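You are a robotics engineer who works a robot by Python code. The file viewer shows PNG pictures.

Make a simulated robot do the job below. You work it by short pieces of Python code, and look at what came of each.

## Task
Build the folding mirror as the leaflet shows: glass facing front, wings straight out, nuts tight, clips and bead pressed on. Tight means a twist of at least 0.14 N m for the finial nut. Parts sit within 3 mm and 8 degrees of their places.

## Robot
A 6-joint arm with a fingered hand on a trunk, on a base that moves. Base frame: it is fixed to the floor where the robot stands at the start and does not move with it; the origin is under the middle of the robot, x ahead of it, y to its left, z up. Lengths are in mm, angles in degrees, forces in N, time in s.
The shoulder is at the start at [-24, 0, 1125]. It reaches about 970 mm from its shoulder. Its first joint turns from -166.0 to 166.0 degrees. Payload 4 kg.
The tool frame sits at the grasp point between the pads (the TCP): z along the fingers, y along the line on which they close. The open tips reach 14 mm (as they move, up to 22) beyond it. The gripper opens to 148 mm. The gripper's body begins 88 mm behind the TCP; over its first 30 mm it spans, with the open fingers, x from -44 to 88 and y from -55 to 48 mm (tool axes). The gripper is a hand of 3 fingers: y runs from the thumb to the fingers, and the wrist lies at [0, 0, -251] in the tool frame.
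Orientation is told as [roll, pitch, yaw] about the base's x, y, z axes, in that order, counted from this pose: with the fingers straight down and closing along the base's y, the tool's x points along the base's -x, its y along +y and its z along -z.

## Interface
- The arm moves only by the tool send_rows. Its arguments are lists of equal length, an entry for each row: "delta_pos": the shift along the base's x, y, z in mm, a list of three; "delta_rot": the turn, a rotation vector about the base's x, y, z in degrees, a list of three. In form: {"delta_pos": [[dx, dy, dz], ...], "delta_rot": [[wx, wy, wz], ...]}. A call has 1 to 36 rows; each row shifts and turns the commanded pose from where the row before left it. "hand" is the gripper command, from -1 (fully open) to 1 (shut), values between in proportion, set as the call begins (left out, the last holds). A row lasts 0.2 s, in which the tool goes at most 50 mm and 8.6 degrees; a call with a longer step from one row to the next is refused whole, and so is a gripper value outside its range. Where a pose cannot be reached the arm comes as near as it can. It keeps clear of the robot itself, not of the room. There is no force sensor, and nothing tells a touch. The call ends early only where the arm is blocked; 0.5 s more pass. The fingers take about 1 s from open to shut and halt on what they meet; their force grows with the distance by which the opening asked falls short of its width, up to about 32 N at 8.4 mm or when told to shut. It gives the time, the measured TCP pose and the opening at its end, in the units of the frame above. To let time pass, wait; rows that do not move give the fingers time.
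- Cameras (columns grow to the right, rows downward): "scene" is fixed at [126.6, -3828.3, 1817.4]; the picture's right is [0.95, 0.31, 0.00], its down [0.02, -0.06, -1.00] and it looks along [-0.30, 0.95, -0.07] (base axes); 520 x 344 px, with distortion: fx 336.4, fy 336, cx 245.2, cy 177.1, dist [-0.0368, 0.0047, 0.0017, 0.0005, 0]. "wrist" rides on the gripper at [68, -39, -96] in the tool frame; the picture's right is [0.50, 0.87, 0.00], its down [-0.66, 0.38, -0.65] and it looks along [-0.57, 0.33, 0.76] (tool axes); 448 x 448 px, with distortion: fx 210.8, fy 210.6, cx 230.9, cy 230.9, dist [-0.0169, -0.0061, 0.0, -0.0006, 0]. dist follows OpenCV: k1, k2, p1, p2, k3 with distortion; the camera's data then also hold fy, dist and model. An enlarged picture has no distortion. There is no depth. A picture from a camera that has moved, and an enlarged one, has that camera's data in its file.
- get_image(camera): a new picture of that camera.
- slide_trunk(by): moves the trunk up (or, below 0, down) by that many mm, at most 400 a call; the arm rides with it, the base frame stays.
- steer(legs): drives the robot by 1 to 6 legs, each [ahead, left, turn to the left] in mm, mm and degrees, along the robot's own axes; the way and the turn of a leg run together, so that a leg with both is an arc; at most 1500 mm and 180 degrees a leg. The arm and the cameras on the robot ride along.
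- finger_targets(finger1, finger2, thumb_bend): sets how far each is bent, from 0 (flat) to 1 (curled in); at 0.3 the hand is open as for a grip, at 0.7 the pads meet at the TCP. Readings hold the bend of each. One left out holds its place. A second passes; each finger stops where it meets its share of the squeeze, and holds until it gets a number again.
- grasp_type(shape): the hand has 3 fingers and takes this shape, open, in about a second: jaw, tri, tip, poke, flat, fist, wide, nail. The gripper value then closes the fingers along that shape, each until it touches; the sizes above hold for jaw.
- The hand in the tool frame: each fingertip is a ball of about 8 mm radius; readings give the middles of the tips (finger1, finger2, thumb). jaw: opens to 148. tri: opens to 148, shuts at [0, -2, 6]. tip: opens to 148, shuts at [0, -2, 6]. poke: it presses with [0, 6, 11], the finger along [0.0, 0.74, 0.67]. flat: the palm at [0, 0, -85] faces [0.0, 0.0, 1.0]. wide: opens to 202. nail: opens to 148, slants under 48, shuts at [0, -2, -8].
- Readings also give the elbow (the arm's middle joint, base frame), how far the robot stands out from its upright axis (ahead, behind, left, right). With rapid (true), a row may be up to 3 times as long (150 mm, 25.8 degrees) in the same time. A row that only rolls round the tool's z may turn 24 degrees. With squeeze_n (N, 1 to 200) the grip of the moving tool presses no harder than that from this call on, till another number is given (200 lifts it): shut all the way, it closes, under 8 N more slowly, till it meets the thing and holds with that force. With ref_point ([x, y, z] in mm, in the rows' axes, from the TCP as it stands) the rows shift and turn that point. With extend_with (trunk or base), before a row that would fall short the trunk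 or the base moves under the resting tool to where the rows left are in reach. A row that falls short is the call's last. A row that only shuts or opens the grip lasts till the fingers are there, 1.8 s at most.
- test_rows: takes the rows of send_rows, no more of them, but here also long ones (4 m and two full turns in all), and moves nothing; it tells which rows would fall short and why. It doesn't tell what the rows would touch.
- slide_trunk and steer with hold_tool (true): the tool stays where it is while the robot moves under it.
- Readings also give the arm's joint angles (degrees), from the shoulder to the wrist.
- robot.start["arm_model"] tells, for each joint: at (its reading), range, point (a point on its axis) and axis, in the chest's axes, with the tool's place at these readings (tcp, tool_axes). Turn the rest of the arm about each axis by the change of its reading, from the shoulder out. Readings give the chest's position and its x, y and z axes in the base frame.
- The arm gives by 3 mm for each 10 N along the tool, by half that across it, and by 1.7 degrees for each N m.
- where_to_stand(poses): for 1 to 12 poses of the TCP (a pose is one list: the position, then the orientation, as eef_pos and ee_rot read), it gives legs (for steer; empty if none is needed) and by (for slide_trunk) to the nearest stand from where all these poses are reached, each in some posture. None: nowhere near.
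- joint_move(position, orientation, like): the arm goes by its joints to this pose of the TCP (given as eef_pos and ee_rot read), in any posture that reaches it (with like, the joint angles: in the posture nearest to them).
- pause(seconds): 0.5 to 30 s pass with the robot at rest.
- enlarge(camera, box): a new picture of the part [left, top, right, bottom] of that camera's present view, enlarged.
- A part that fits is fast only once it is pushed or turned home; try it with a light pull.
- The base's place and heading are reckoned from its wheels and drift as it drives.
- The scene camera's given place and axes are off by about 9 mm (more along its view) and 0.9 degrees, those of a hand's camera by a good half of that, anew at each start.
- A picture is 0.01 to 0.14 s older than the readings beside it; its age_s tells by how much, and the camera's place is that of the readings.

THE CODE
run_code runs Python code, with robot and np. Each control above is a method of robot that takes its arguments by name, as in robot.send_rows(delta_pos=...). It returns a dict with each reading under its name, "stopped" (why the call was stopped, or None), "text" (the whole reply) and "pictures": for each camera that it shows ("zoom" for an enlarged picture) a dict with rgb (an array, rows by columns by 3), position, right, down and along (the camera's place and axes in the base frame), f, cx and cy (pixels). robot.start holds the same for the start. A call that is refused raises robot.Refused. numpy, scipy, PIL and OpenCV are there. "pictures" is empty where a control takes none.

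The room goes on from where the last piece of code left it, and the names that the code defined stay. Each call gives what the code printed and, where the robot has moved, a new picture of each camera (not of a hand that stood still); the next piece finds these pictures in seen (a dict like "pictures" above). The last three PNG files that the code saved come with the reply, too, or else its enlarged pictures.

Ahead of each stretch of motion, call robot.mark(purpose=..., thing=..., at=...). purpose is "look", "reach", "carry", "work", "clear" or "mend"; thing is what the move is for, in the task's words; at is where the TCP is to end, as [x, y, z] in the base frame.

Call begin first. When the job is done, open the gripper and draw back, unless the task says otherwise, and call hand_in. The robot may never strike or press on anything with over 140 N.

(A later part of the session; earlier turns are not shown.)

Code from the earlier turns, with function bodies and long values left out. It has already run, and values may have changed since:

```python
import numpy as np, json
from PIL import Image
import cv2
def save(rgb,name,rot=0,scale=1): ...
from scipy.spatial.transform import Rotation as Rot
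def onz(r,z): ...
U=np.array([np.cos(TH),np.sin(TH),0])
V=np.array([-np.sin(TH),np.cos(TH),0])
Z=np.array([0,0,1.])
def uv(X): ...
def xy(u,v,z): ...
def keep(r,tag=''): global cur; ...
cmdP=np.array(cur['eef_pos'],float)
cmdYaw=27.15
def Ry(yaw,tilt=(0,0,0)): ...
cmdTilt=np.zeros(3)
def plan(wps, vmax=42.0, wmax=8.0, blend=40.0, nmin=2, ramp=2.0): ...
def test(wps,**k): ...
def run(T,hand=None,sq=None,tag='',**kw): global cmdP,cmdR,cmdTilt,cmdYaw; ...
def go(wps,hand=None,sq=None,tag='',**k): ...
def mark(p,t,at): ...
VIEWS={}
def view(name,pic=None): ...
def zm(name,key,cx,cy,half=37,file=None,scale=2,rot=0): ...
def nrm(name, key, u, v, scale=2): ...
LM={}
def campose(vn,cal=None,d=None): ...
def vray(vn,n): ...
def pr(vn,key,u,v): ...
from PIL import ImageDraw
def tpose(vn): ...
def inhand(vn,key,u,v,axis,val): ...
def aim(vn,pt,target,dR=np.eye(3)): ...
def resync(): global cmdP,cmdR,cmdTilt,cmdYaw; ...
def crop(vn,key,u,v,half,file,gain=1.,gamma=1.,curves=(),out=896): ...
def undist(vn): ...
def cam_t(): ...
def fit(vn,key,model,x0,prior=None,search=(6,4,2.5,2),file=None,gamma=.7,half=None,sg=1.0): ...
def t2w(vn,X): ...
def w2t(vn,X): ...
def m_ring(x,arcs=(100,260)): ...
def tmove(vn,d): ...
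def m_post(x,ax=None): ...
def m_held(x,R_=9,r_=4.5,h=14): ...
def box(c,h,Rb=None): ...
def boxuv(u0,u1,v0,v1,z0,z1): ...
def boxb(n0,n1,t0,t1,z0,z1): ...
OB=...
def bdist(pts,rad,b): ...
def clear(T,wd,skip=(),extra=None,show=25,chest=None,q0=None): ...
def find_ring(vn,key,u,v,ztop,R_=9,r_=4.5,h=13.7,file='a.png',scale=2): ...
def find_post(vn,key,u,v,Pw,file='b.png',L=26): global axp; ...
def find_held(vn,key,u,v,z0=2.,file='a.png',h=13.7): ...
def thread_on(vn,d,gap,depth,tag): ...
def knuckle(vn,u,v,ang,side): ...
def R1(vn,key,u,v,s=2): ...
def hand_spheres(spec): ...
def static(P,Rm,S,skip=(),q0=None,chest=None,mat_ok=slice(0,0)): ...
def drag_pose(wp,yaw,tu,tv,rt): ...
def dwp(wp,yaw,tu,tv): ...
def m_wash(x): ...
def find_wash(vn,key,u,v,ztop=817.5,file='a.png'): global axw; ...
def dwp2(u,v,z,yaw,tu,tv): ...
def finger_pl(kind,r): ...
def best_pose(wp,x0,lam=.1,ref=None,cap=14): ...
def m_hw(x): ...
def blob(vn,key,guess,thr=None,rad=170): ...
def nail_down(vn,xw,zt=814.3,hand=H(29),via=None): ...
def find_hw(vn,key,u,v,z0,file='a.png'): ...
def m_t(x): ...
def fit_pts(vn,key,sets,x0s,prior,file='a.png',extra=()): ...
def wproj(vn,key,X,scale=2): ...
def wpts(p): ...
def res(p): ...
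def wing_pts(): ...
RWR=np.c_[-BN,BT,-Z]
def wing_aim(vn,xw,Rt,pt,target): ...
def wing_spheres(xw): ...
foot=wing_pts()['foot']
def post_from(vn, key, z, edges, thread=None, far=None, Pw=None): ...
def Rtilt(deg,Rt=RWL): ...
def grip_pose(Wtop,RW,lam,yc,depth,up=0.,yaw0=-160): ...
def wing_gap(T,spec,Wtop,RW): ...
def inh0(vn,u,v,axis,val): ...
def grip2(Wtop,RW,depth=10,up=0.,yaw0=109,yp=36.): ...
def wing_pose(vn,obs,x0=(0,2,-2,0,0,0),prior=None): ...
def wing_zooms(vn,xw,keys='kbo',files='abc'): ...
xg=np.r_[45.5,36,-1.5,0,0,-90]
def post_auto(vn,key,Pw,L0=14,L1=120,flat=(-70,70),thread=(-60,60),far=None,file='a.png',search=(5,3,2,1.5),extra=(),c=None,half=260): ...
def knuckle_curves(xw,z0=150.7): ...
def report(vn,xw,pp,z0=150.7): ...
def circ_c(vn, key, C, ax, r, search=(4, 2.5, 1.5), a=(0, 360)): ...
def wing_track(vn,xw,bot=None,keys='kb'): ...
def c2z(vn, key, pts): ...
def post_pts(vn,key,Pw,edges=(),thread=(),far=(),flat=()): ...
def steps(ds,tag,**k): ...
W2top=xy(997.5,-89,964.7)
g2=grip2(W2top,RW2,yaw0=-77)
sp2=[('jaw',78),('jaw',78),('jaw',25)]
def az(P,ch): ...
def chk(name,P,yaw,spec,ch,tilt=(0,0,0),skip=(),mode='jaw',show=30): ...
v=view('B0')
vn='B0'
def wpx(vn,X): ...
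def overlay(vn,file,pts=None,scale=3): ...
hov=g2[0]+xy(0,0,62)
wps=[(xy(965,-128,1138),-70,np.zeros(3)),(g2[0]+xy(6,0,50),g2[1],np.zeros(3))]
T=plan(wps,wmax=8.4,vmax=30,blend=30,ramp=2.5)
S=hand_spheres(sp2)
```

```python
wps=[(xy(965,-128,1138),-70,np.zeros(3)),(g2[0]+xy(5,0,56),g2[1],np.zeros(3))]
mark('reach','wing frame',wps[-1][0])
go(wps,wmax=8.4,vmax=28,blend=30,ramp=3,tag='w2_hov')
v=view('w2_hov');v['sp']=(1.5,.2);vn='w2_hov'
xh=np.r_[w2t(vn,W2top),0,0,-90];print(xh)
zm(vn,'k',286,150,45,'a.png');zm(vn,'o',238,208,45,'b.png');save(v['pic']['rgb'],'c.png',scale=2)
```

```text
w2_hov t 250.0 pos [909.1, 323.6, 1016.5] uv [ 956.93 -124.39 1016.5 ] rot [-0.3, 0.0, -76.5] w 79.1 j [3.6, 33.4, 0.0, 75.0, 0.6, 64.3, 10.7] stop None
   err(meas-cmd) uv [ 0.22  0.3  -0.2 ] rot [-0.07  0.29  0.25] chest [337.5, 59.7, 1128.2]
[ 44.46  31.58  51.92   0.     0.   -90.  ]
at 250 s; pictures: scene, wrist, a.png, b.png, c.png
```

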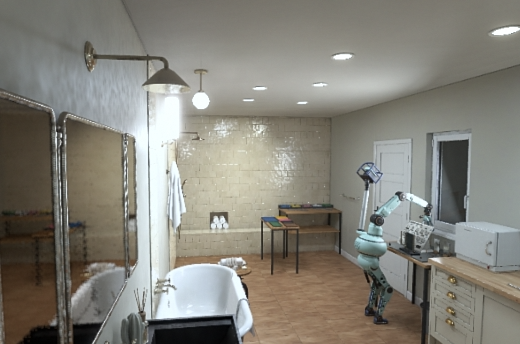

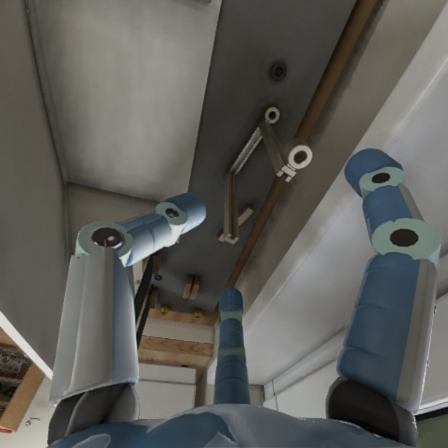

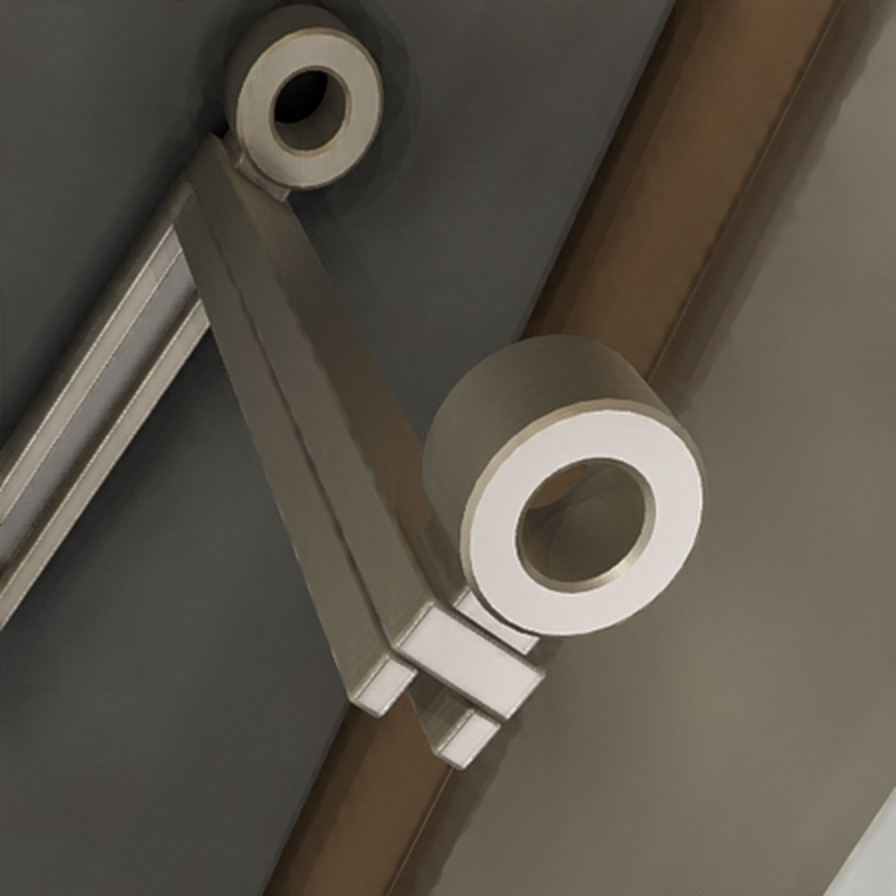

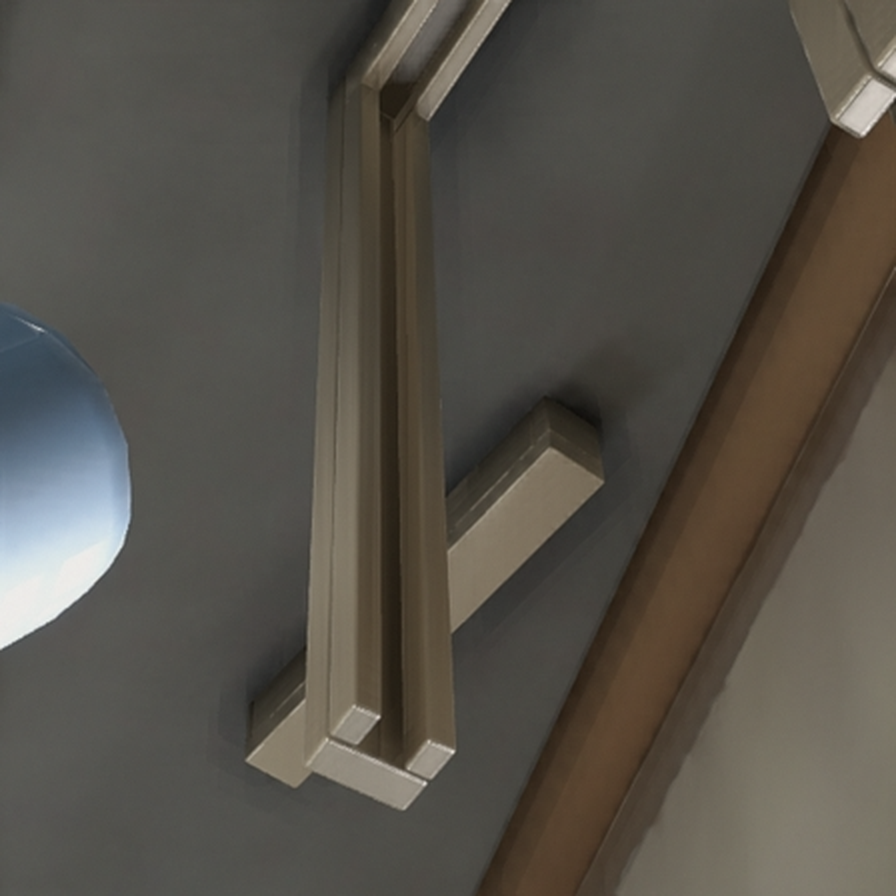

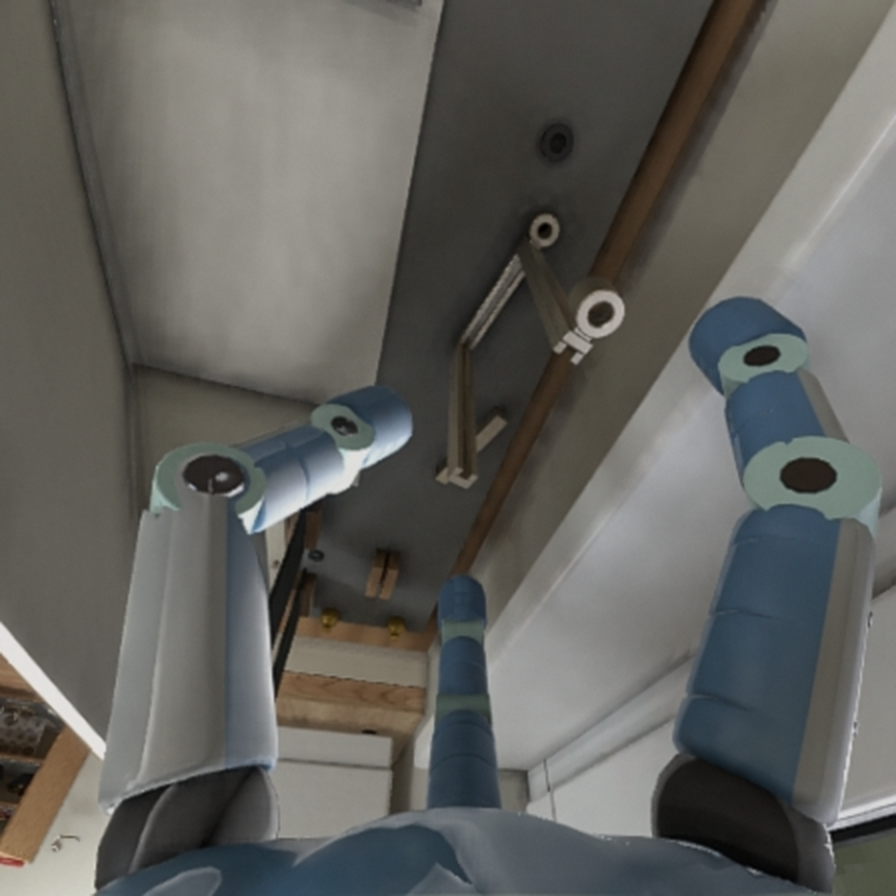

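```python
o_={'k':dict(top=(586,525),bot=(311,110),webP=(432,601),webM=(548,675),w1P=(392,648),lipP=(349,700),lipM=(460,771)),
    'o':dict(olP=(356,703),olM=(457,749),obP=(305,768),obM=(406,812),oP=(361,79),oM=(428,121))}
xw2=wing_pose(vn,o_,x0=xh)
Rwing=tpose(vn)[0]@Rot.from_rotvec(np.radians(xw2[3:])).as_matrix();rv=np.degrees(Rot.from_matrix(Rwing@RWR.T).as_rotvec());print('rot vs right place',uv(rv),uv(t2w(vn,xw2[:3])))
for px in [(551,445),(605,479),(246,760),(297,789)]: print('clip2',uv(onz(pr(vn,'o',*px),830)))
zm(vn,'wa4',278,71,20,'a.png');print('wa4',uv(onz(vray(vn,nrm(vn,None,278,71)),817)))
RGt=Rot.from_rotvec(np.radians(xw2[3:])).as_matrix()
mid=xw2[:3]+RGt@[0,-45.55,0];dpsi=np.degrees(np.arctan2((RGt@[0,1,0])[1],(RGt@[0,1,0])[0]));print(mid,dpsi)
dR=Rot.from_rotvec([0,0,np.radians(-dpsi)]).as_matrix()
w=aim(vn,np.array([0,35.5,-1.8]),t2w(vn,mid),dR);print(uv(w[0]),w[1:])
T=plan([(np.r_[w[0][:2],w[0][2]+28],w[1],w[2]),w],vmax=14,ramp=2,blend=12);clear(T,sp2,skip=['wing2'],show=30)
```

```text
wing in tool [48.6  31.1  51.65] rot vs grip [-0.28  0.06  2.1 ] sd [0.09 0.16 0.29 0.07 0.06 0.1 ] cost 3.6 foot [ 48.76  31.84 202.35] outer [-51.43  27.43  51.77]
rot vs right place [ 0.11  0.04 -7.84] [998.   -84.87 964.98]
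clip2 [1014.77 -220.74  830.  ]
clip2 [1025.64 -224.63  830.  ]
clip2 [ 983.68 -302.93  830.  ]
clip2 [ 994.69 -307.44  830.  ]
wa4 [988.93 -42.04 817.  ]
[ 3.08 29.43 51.7 ] 2.0996936258546093
[ 951.55 -118.9   963.24] (np.float64(-78.84874260927393), array([0., 0., 0.]))
clearance {'sill': (9.9, 2.0, 'finger'), 'leaflet': (14.7, 0.0, 'finger')} rows 6 | q min [ 3. 33.  0. 75.  0. 57. 11.] max [ 4. 36.  0. 80.  1. 64. 14.]
at 250 s; pictures: a.png
```

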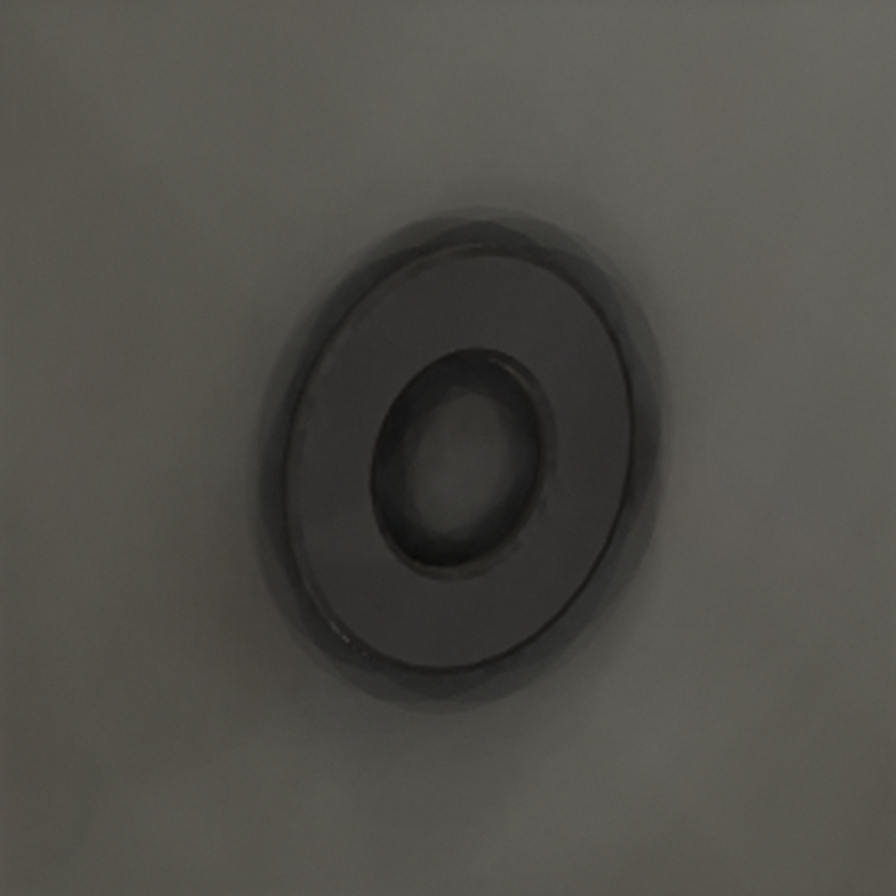

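```python
mark('reach','wing frame',w[0])
run(T,tag='w2_down');print(cur['fingertips'])
v=view('w2_down');v['sp']=(1.5,.2);vn='w2_down';wing_zooms(vn,xg)
```

```text
w2_down t 251.5 pos [902.0, 327.2, 962.3] uv [ 952.23 -117.96  962.3 ] rot [-0.1, -0.1, -78.7] w 79.1 j [2.9, 35.9, 0.0, 79.9, 0.5, 56.7, 13.6] stop None
   err(meas-cmd) uv [ 0.69  0.94 -0.94] rot [-0.12  0.08  0.15] chest [337.6, 59.8, 1128.2]
[[67.8, 39.6, 6.0], [-66.8, 38.4, 5.9], [0.1, -26.1, 6.1]]
at 252 s; pictures: scene, wrist, a.png, b.png, c.png
```

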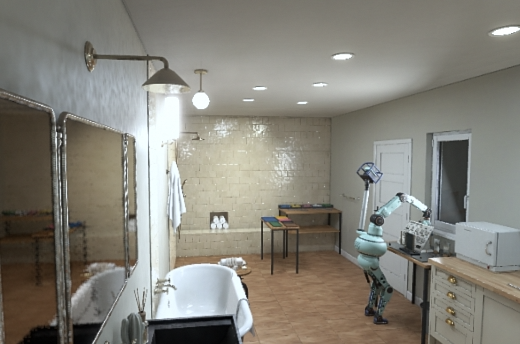

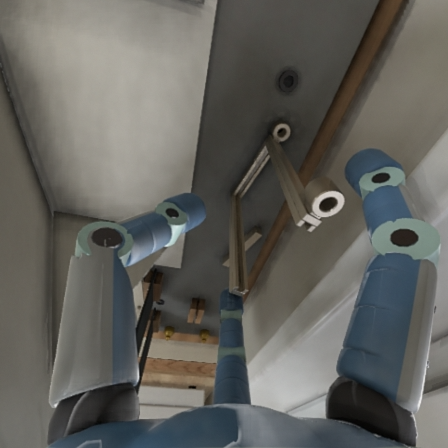

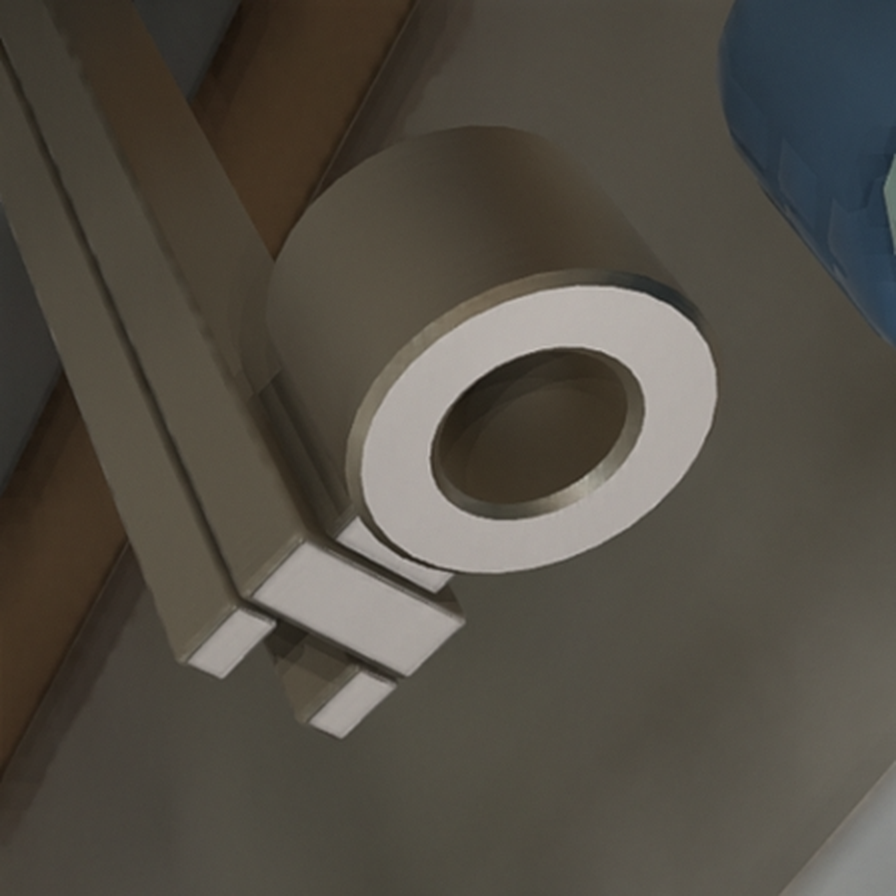

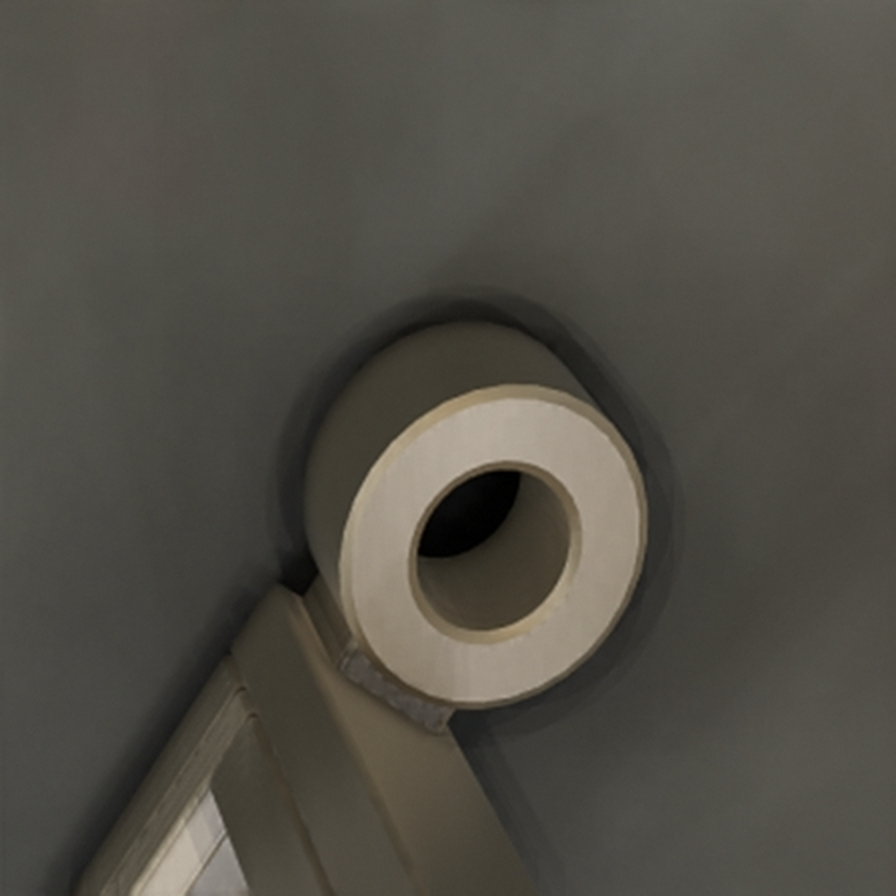

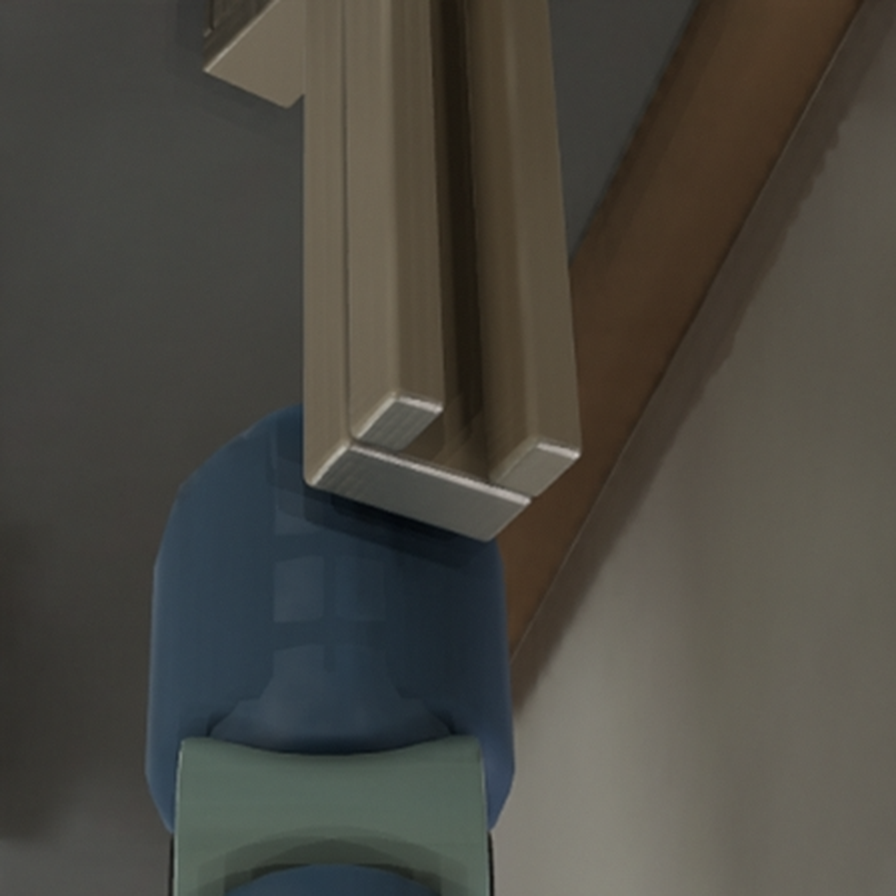

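```python
keep(robot.finger_targets(finger1=.41,finger2=.41),'w2_grip');print(cur['fingertips'],cur['bend'])
mark('carry','wing frame',cmdP+15*Z)
go([(cmdP+15*Z+2*U,None)],vmax=7,tag='w2_lift');print(cur['fingertips'],cur['bend'])
v=view('w2_lift');v['sp']=(1.5,.2);vn='w2_lift';wing_zooms(vn,xg)
```

```text
w2_grip t 252.8 pos [902.2, 327.3, 962.6] uv [ 952.46 -117.96  962.6 ] rot [0.0, -0.1, -78.7] w 69.9 j [2.9, 35.9, 0.0, 79.9, 0.5, 56.6, 13.6] stop None
[[60.7, 33.2, 5.7], [-60.6, 32.6, 6.0], [0.0, -26.5, 6.2]] [0.37, 0.37, 0.6]
w2_lift t 254.1 pos [903.8, 326.5, 976.6] uv [ 953.52 -119.4   976.6 ] rot [-0.1, -0.1, -78.7] w 69.9 j [2.9, 35.1, 0.0, 78.7, 0.5, 58.7, 13.6] stop None
   err(meas-cmd) uv [-0.03 -0.5  -1.64] rot [-0.12  0.08  0.15] chest [337.6, 59.8, 1128.2]
[[60.7, 33.2, 5.7], [-60.6, 32.6, 6.0], [0.0, -26.5, 6.2]] [0.37, 0.37, 0.6]
at 254 s; pictures: scene, wrist, a.png, b.png, c.png
```

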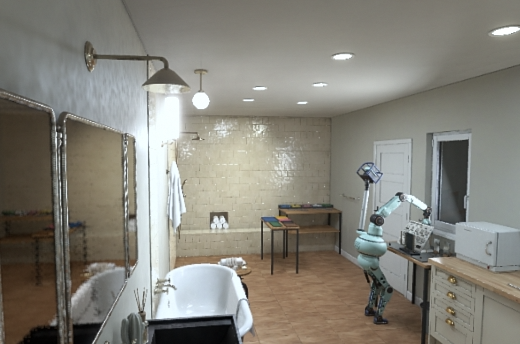

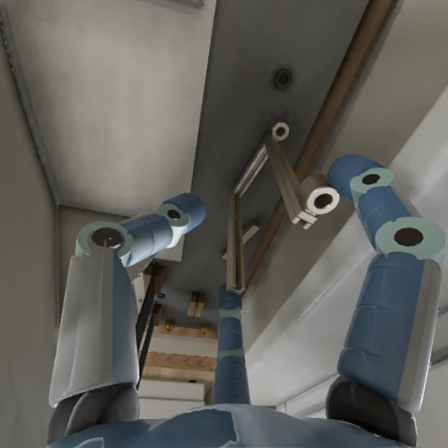

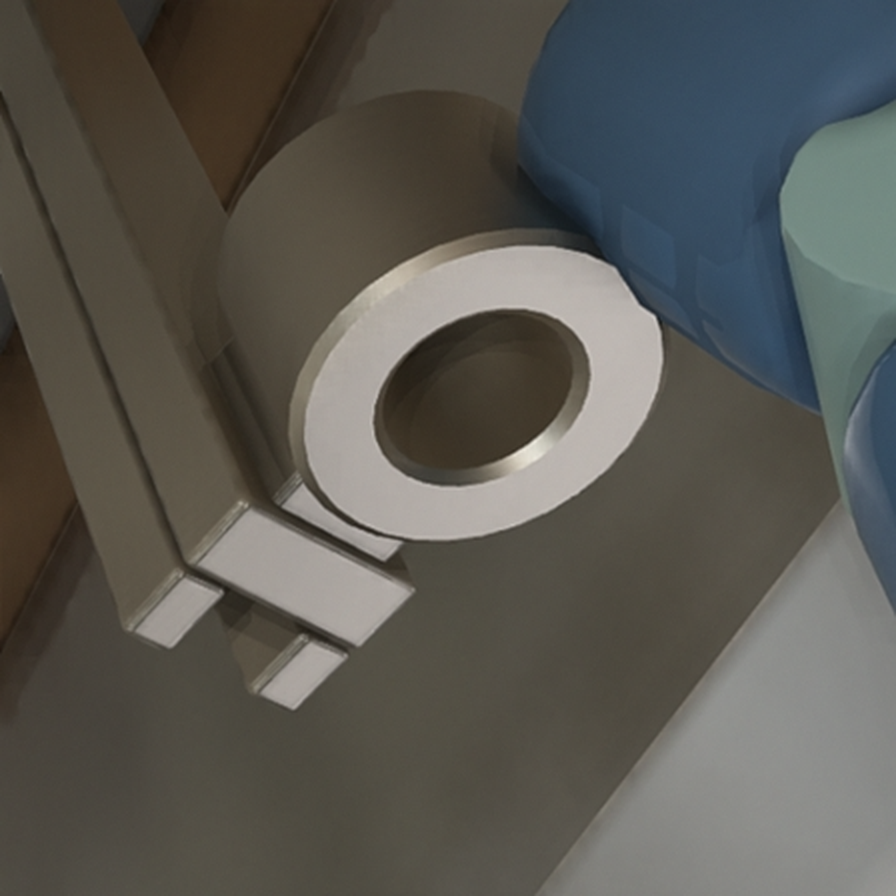

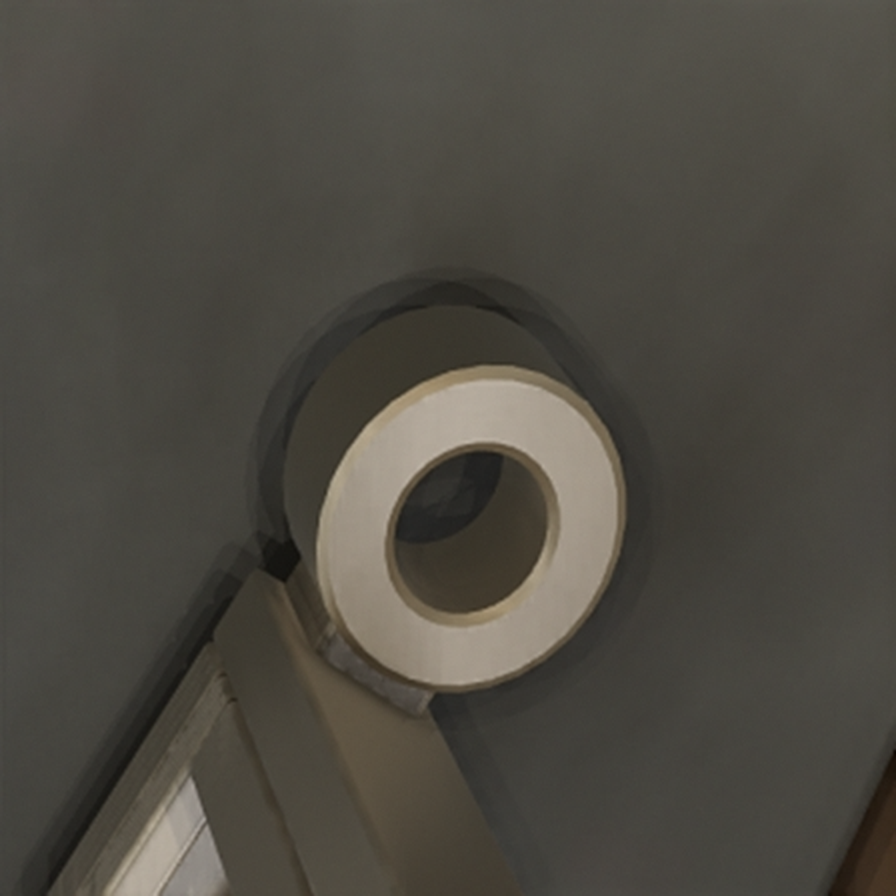

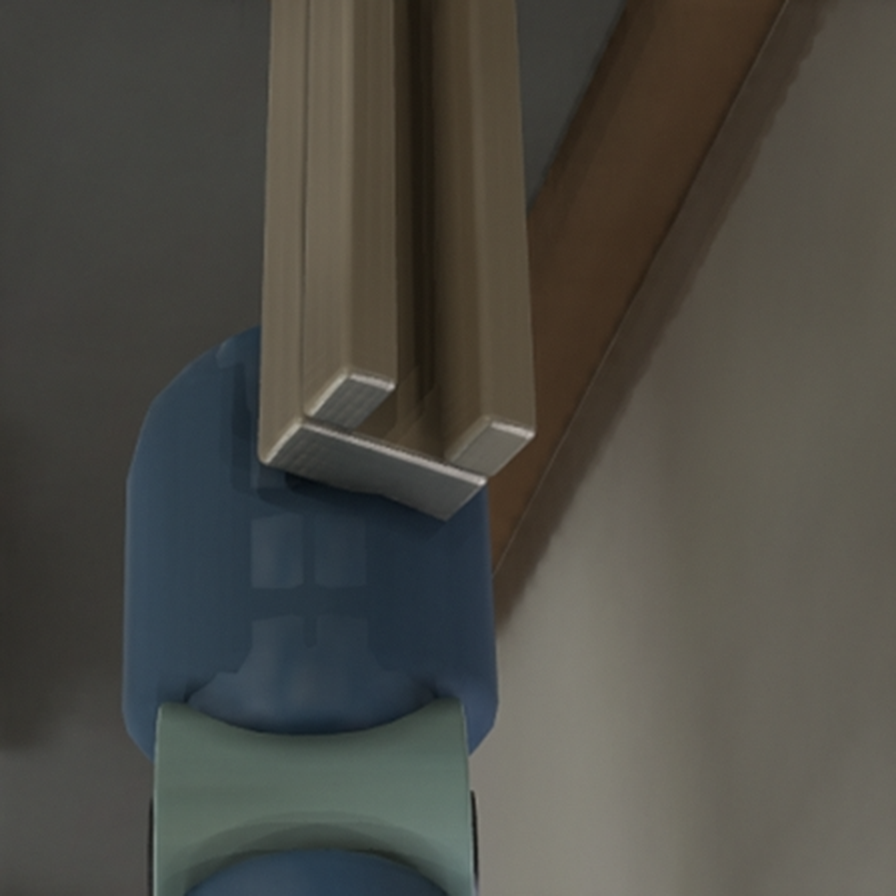

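```python
o_={'k':dict(top=(483,398),webP=(245,499),webM=(417,589),w1P=(187,564),lipP=(124,629),lipM=(294,713)),'b':dict(bot=(473,535)),
    'o':dict(olP=(350,367),olM=(538,432),obP=(259,461),obM=(446,521))}
xw=wing_pose(vn,o_,x0=xg);RWT=RWR
PRq=xy(605.9,-400.9,1042.2);PLq=xy(629.7,-226,1042.2)
w=wing_aim(vn,xw,RWR,foot,PRq+30*Z);print(uv(w[0]),w[1:])
wps=[(np.r_[(cmdP+3*U)[:2],1262],cmdYaw,cmdTilt),(xy(820,-250,1262),-76,np.zeros(3)),(w[0]+12*Z,w[1],w[2]),w]
T=plan(wps,vmax=32,blend=45,ramp=4);sp=[('jaw',69),('jaw',69),('jaw',26)];clear(T,sp,skip=['wing2'],extra=wing_spheres(xw),show=40);test(wps,vmax=32,blend=45,ramp=4)
```

```text
wing in tool [45.39 32.22 -2.04] rot vs grip [-0.94 -0.01 -0.55] sd [0.07 0.11 0.11 0.04 0.05 0.07] cost 3.5 foot [ 45.37  34.69 148.64] outer [-54.71  33.18  -2.07]
[ 567.54 -440.6  1223.14] (np.float64(-71.38015374401778), array([-0.29,  0.8 ,  0.  ]))
clearance {'leaflet': (9.2, 3.5, 'finger'), 'sill': (14.5, 0.0, 'finger'), 'postR': (27.7, 29.0, 'held')} rows 29 | q min [  3.  -2.   0.  41.   0.  59. -57.] max [ 65.  35.   0.  97.   6. 101.  14.]
29 rows: every row is in reach
fingertips at the last pose, as now bent (base frame): [[718.0, -67.0, 1216.0], [756.0, -181.0, 1215.0], [681.0, -143.0, 1216.0]]
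at 254 s; pictures: scene, wrist
```

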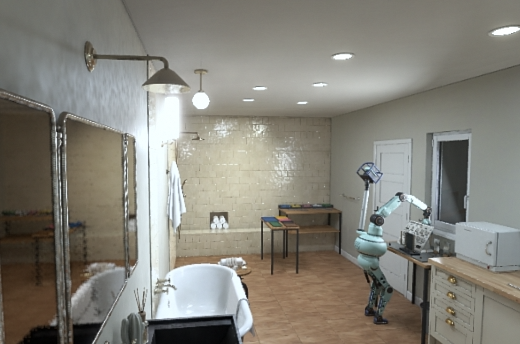

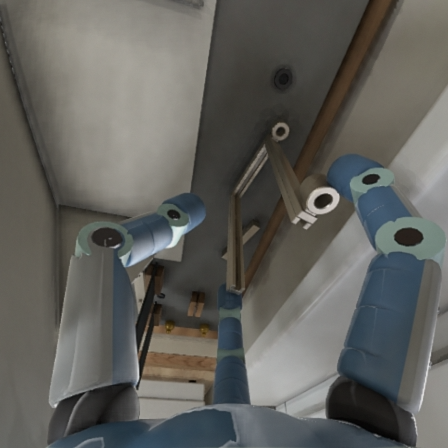

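```python
wps=[(np.r_[(cmdP+5*U)[:2],1040],cmdYaw,cmdTilt),(np.r_[(cmdP+6*U)[:2],1262],cmdYaw,cmdTilt),(xy(820,-250,1262),-76,np.zeros(3)),(w[0]+12*Z,w[1],w[2]),w]
T=plan(wps,vmax=32,blend=45,ramp=4);clear(T,sp,skip=['wing2'],extra=wing_spheres(xw),show=40)
mark('carry','wing frame',w[0])
run(T,tag='w2_post');print(cur['fingertips'],cur['bend']);OB.pop('wing2')
v=view('w2_post');v['sp']=(1.5,.2);vn='w2_post';wing_zooms(vn,xg)
```

```text
clearance {'leaflet': (12.3, 3.5, 'finger'), 'sill': (13.8, 2.5, 'finger'), 'postR': (27.7, 29.0, 'held')} rows 29 | q min [  3.  -2.   0.  40.   0.  59. -57.] max [ 65.  35.   0.  97.   6. 102.  14.]
w2_post t 260.4 pos [706.5, -134.4, 1219.7] uv [ 568.48 -440.5  1219.7 ] rot [-0.8, 0.1, -71.5] w 69.9 j [65.1, -0.9, 0.0, 98.0, 6.4, 80.3, -56.6] stop None
   err(meas-cmd) uv [ 0.94  0.11 -3.44] rot [ 0.13 -0.01 -0.12] chest [337.7, 59.7, 1128.2]
[[60.7, 33.2, 5.7], [-60.6, 32.6, 6.0], [0.0, -26.5, 6.2]] [0.37, 0.37, 0.6]
at 260 s; pictures: scene, wrist, a.png, b.png, c.png
```

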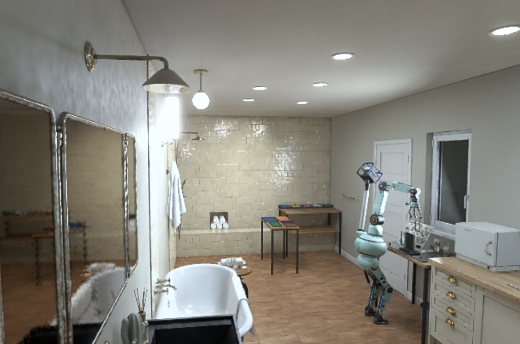

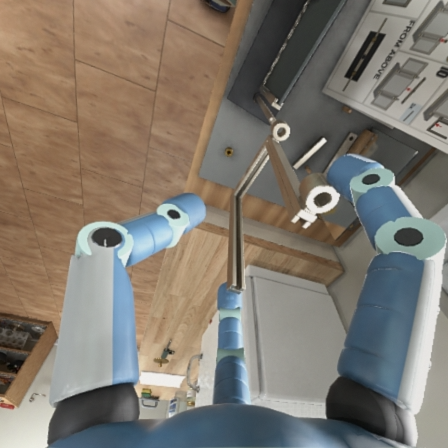

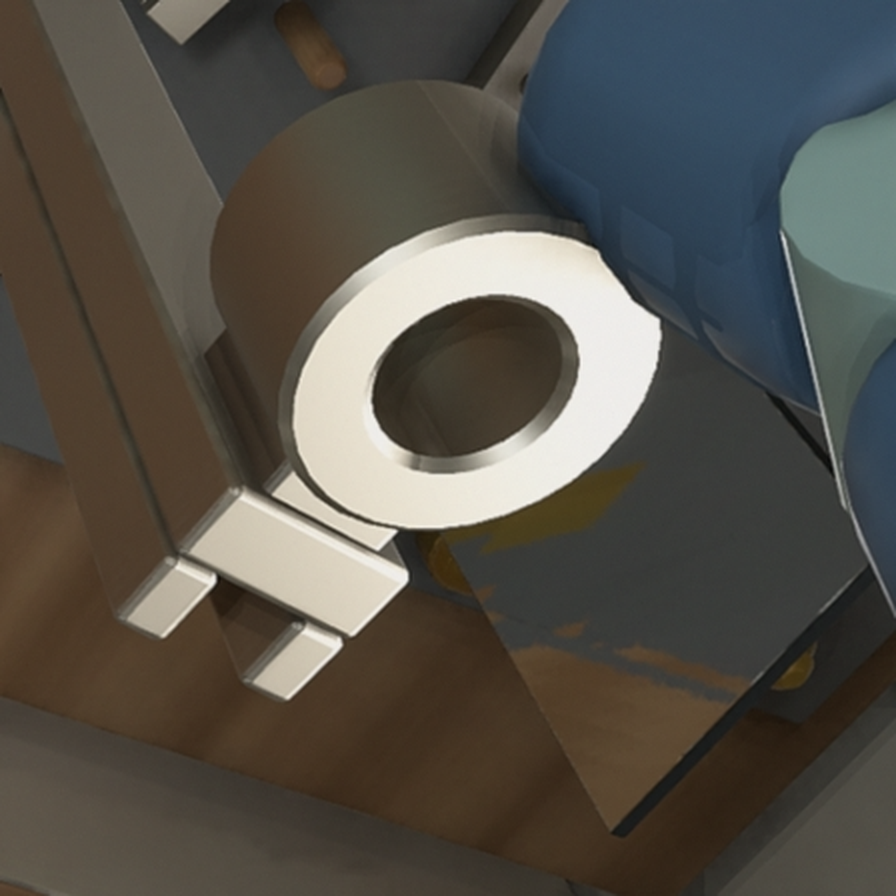

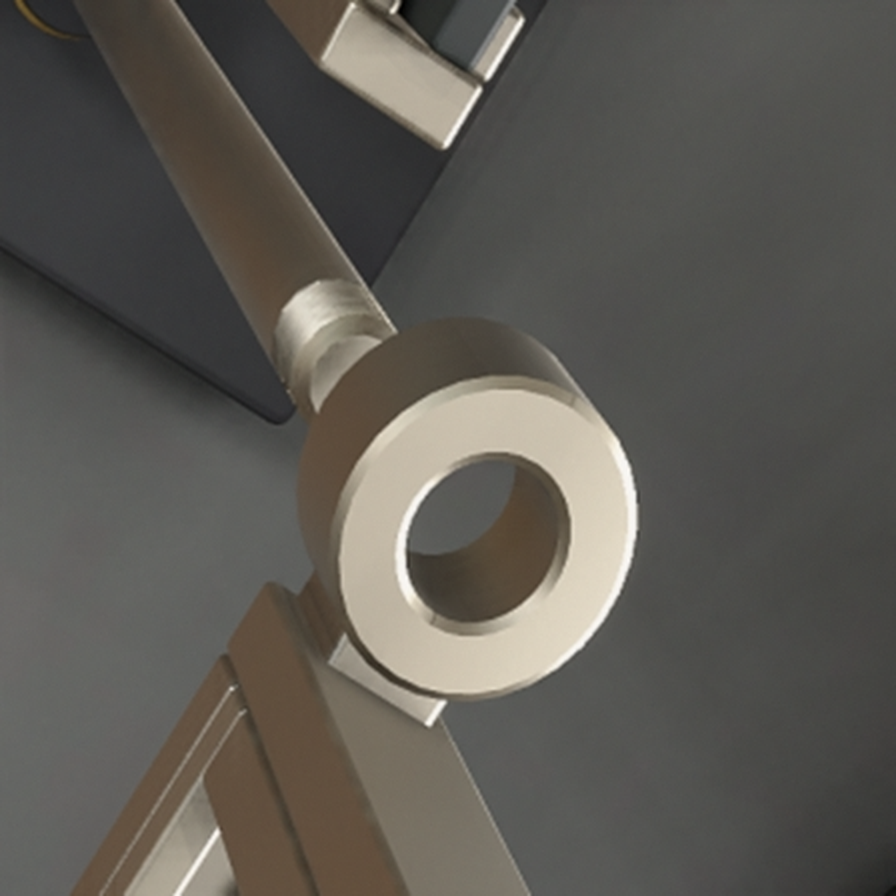

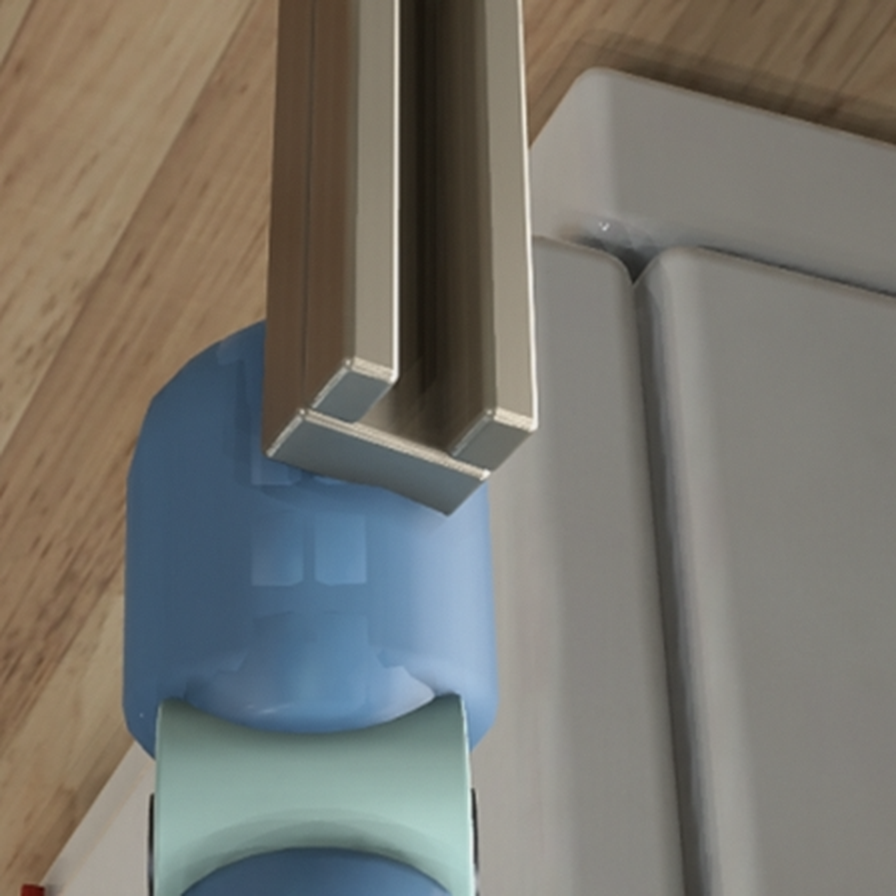

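```python
o_={'k':dict(top=(472,384),webP=(237,485),webM=(412,576),w1P=(177,552),lipP=(114,618),lipM=(285,704)),'b':dict(bot=(484,545)),
    'o':dict(olP=(349,357),olM=(537,425),obP=(262,454),obM=(449,518))}
xw=wing_pose(vn,o_,x0=xw)
pp=inhand(vn,'b',355,380,2,w2t(vn,PRq)[2]);print(uv(t2w(vn,pp)))
pp=post_auto(vn,'b',t2w(vn,pp),L1=110,flat=(-55,55),extra=knuckle_curves(xw));d=report(vn,xw,pp)
```

```text
wing in tool [45.52 31.61 -1.46] rot vs grip [-1.67 -0.16 -0.92] sd [0.07 0.12 0.13 0.04 0.05 0.07] cost 3.9 foot [ 45.15  35.99 149.18] outer [-54.56  33.22  -1.76]
[ 607.92 -401.69 1042.17]
post [ 43.58  36.02 177.92] uv [ 607.76 -401.77 1042.17] r 4.04 rms 0.29
post - mouth uv [ -0.59  -1.43 -28.75] | post - top [   1.65   -1.78 -179.43] rot err [-0.13 -0.85  0.17]
at 260 s; pictures: a.png
```

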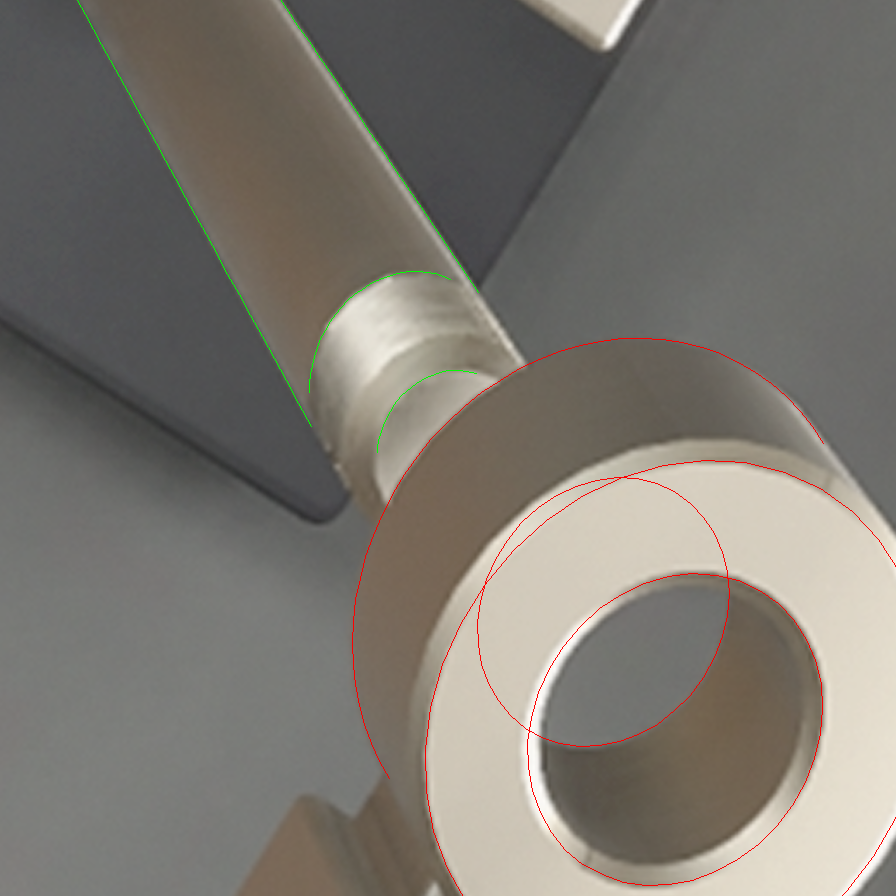

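```python
Pp_=t2w(vn,pp)
Rh=Rot.from_rotvec(np.radians(-.45*V)).as_matrix()@RWR
w0=wing_aim(vn,xw,Rh,foot,Pp_+13*Z);w=wing_aim(vn,xw,Rh,foot,Pp_+4*Z)
go([w0,w],vmax=7,wmax=1.5,blend=3,ramp=2.5,tag='w2_near')
v=view('w2_near');v['sp']=(1.5,.2);vn='w2_near';wing_zooms(vn,xg,keys='kb',files='cb')
crop(vn,'b',430,460,200,'a.png',gamma=.7);
```

```text
w2_near t 261.9 pos [706.3, -136.0, 1197.0] uv [ 567.58 -441.83 1197.  ] rot [-1.5, 0.2, -71.6] w 69.9 j [64.5, 0.2, 0.0, 100.7, 6.0, 76.8, -56.3] stop None
   err(meas-cmd) uv [-0.3   0.43 -1.57] rot [ 0.07  0.27 -0.04] chest [337.6, 59.7, 1128.2]
at 262 s; pictures: scene, wrist, c.png, b.png, a.png
```

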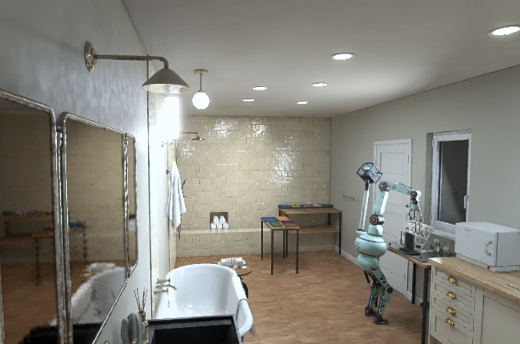

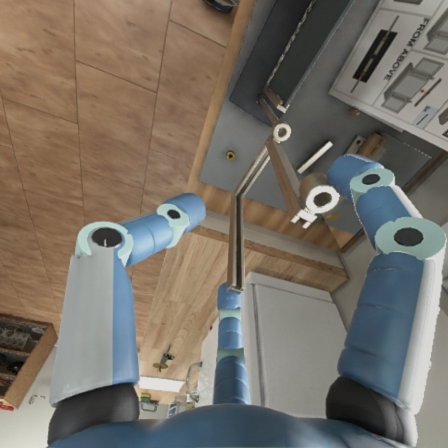

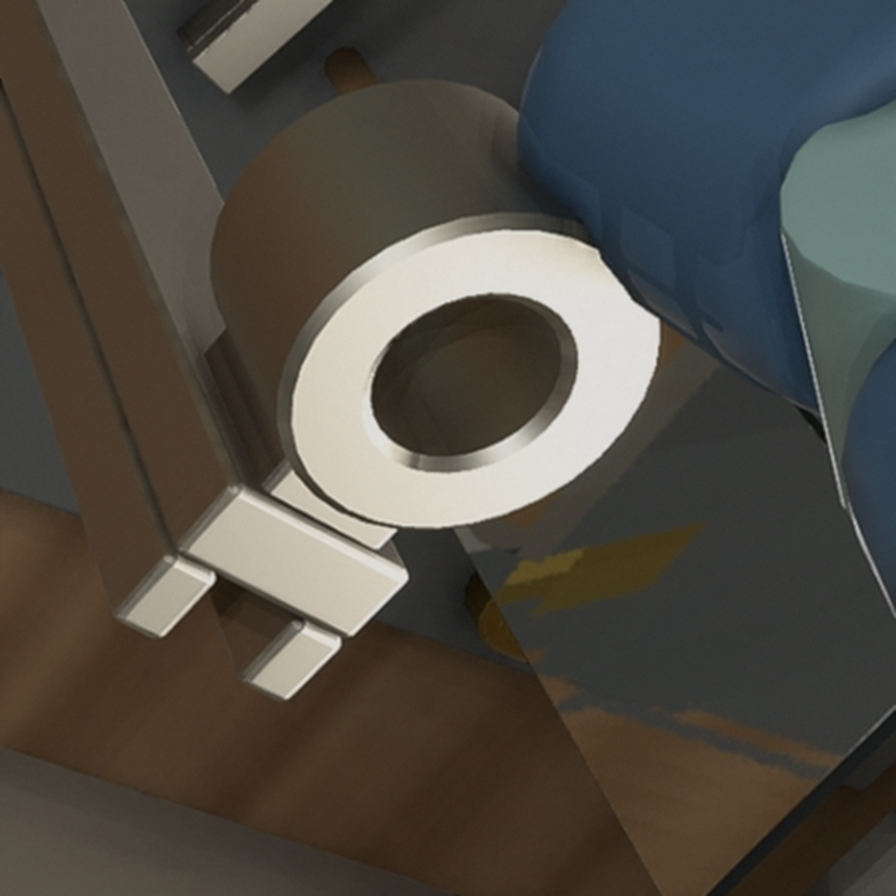

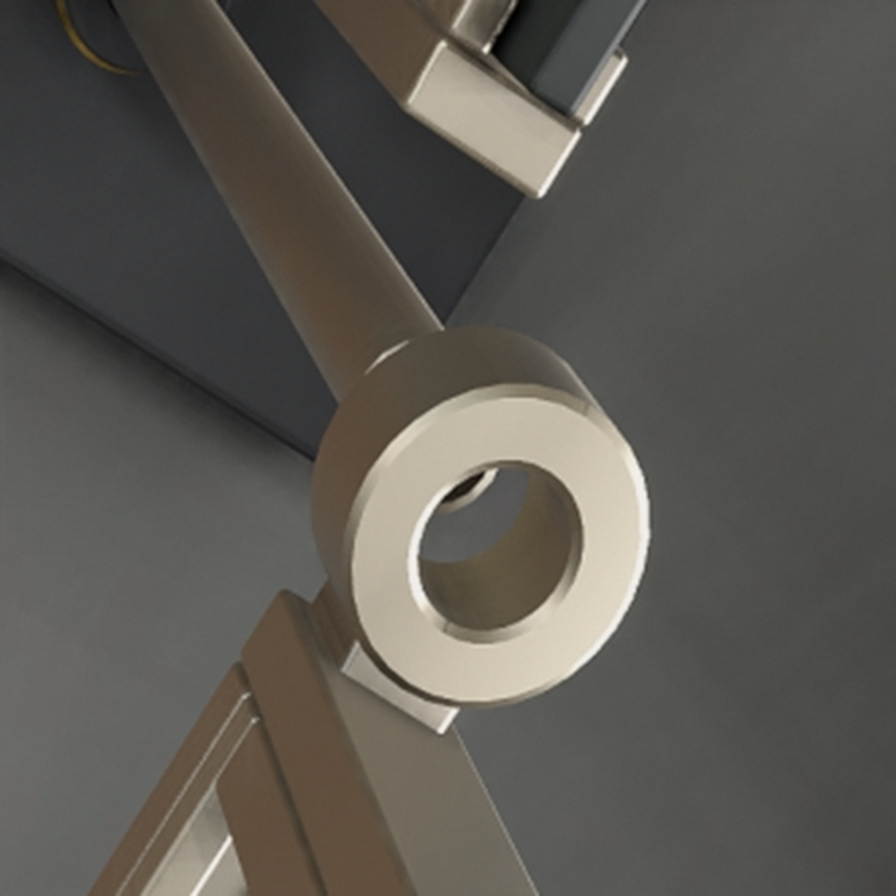

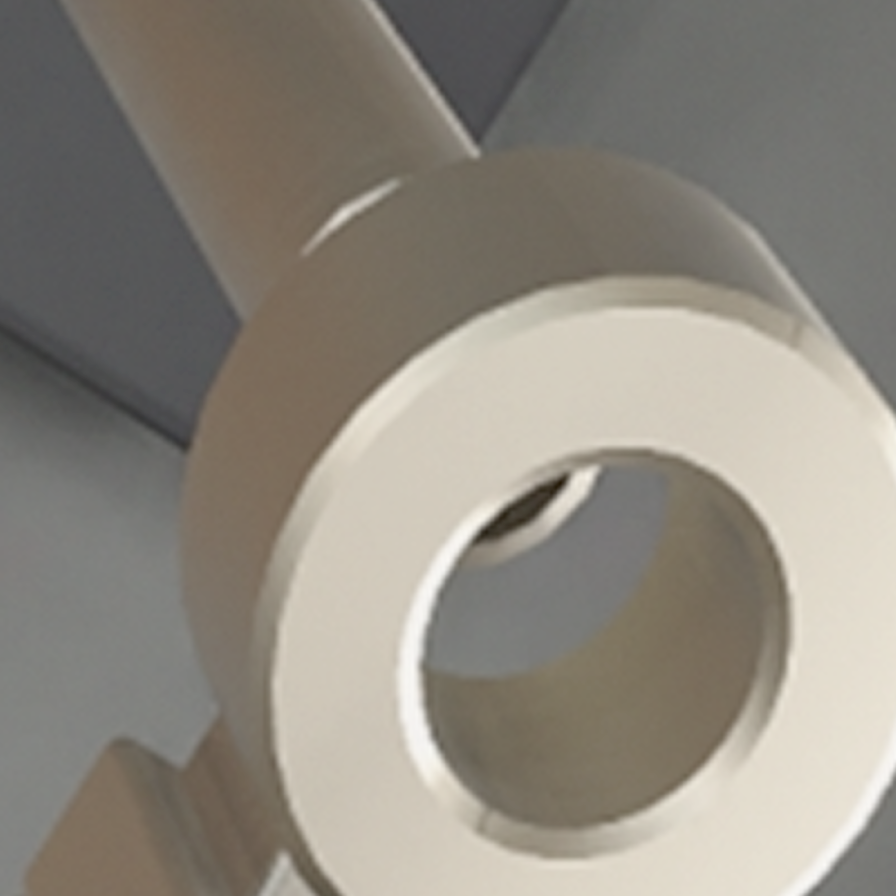

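```python
far=c2z(vn,'b',[(480,566),(520,555),(560,527),(590,493)]);edges=c2z(vn,'b',[(56,0),(148,160),(236,318),(376,0),(478,150)]);thr=c2z(vn,'b',[(336,211),(385,183)])
xw=wing_track(vn,xw,bot=(496,552))
pp=post_pts(vn,'b',Pp_,edges=edges,far=far,thread=thr);d=report(vn,xw,pp)
```

```text
circles 0.31 5.11 0.1 5.1 [468.6 385.6] [495.1 552.9]
wing in tool [45.35 31.54 -1.49] rot vs grip [-2.05 -0.09 -0.96] sd [0.09 0.2  0.25 0.04 0.06 0.31] cost 0.0 foot [ 45.15  36.93 149.11] outer [-54.73  33.22  -1.68]
post resid [-0.8 -0.6 -1.   1.1  0.5 -1.7 -1.4 -0.3 -0.9 -1.  -1.3  0.1 -0.2] uv [ 607.23 -401.35 1042.17]
post - mouth uv [-0.15  0.68 -4.76] | post - top [   1.46    0.77 -155.45] rot err [ 0.03 -0.61  0.14]
at 262 s; pictures: none, as the robot has not moved
```

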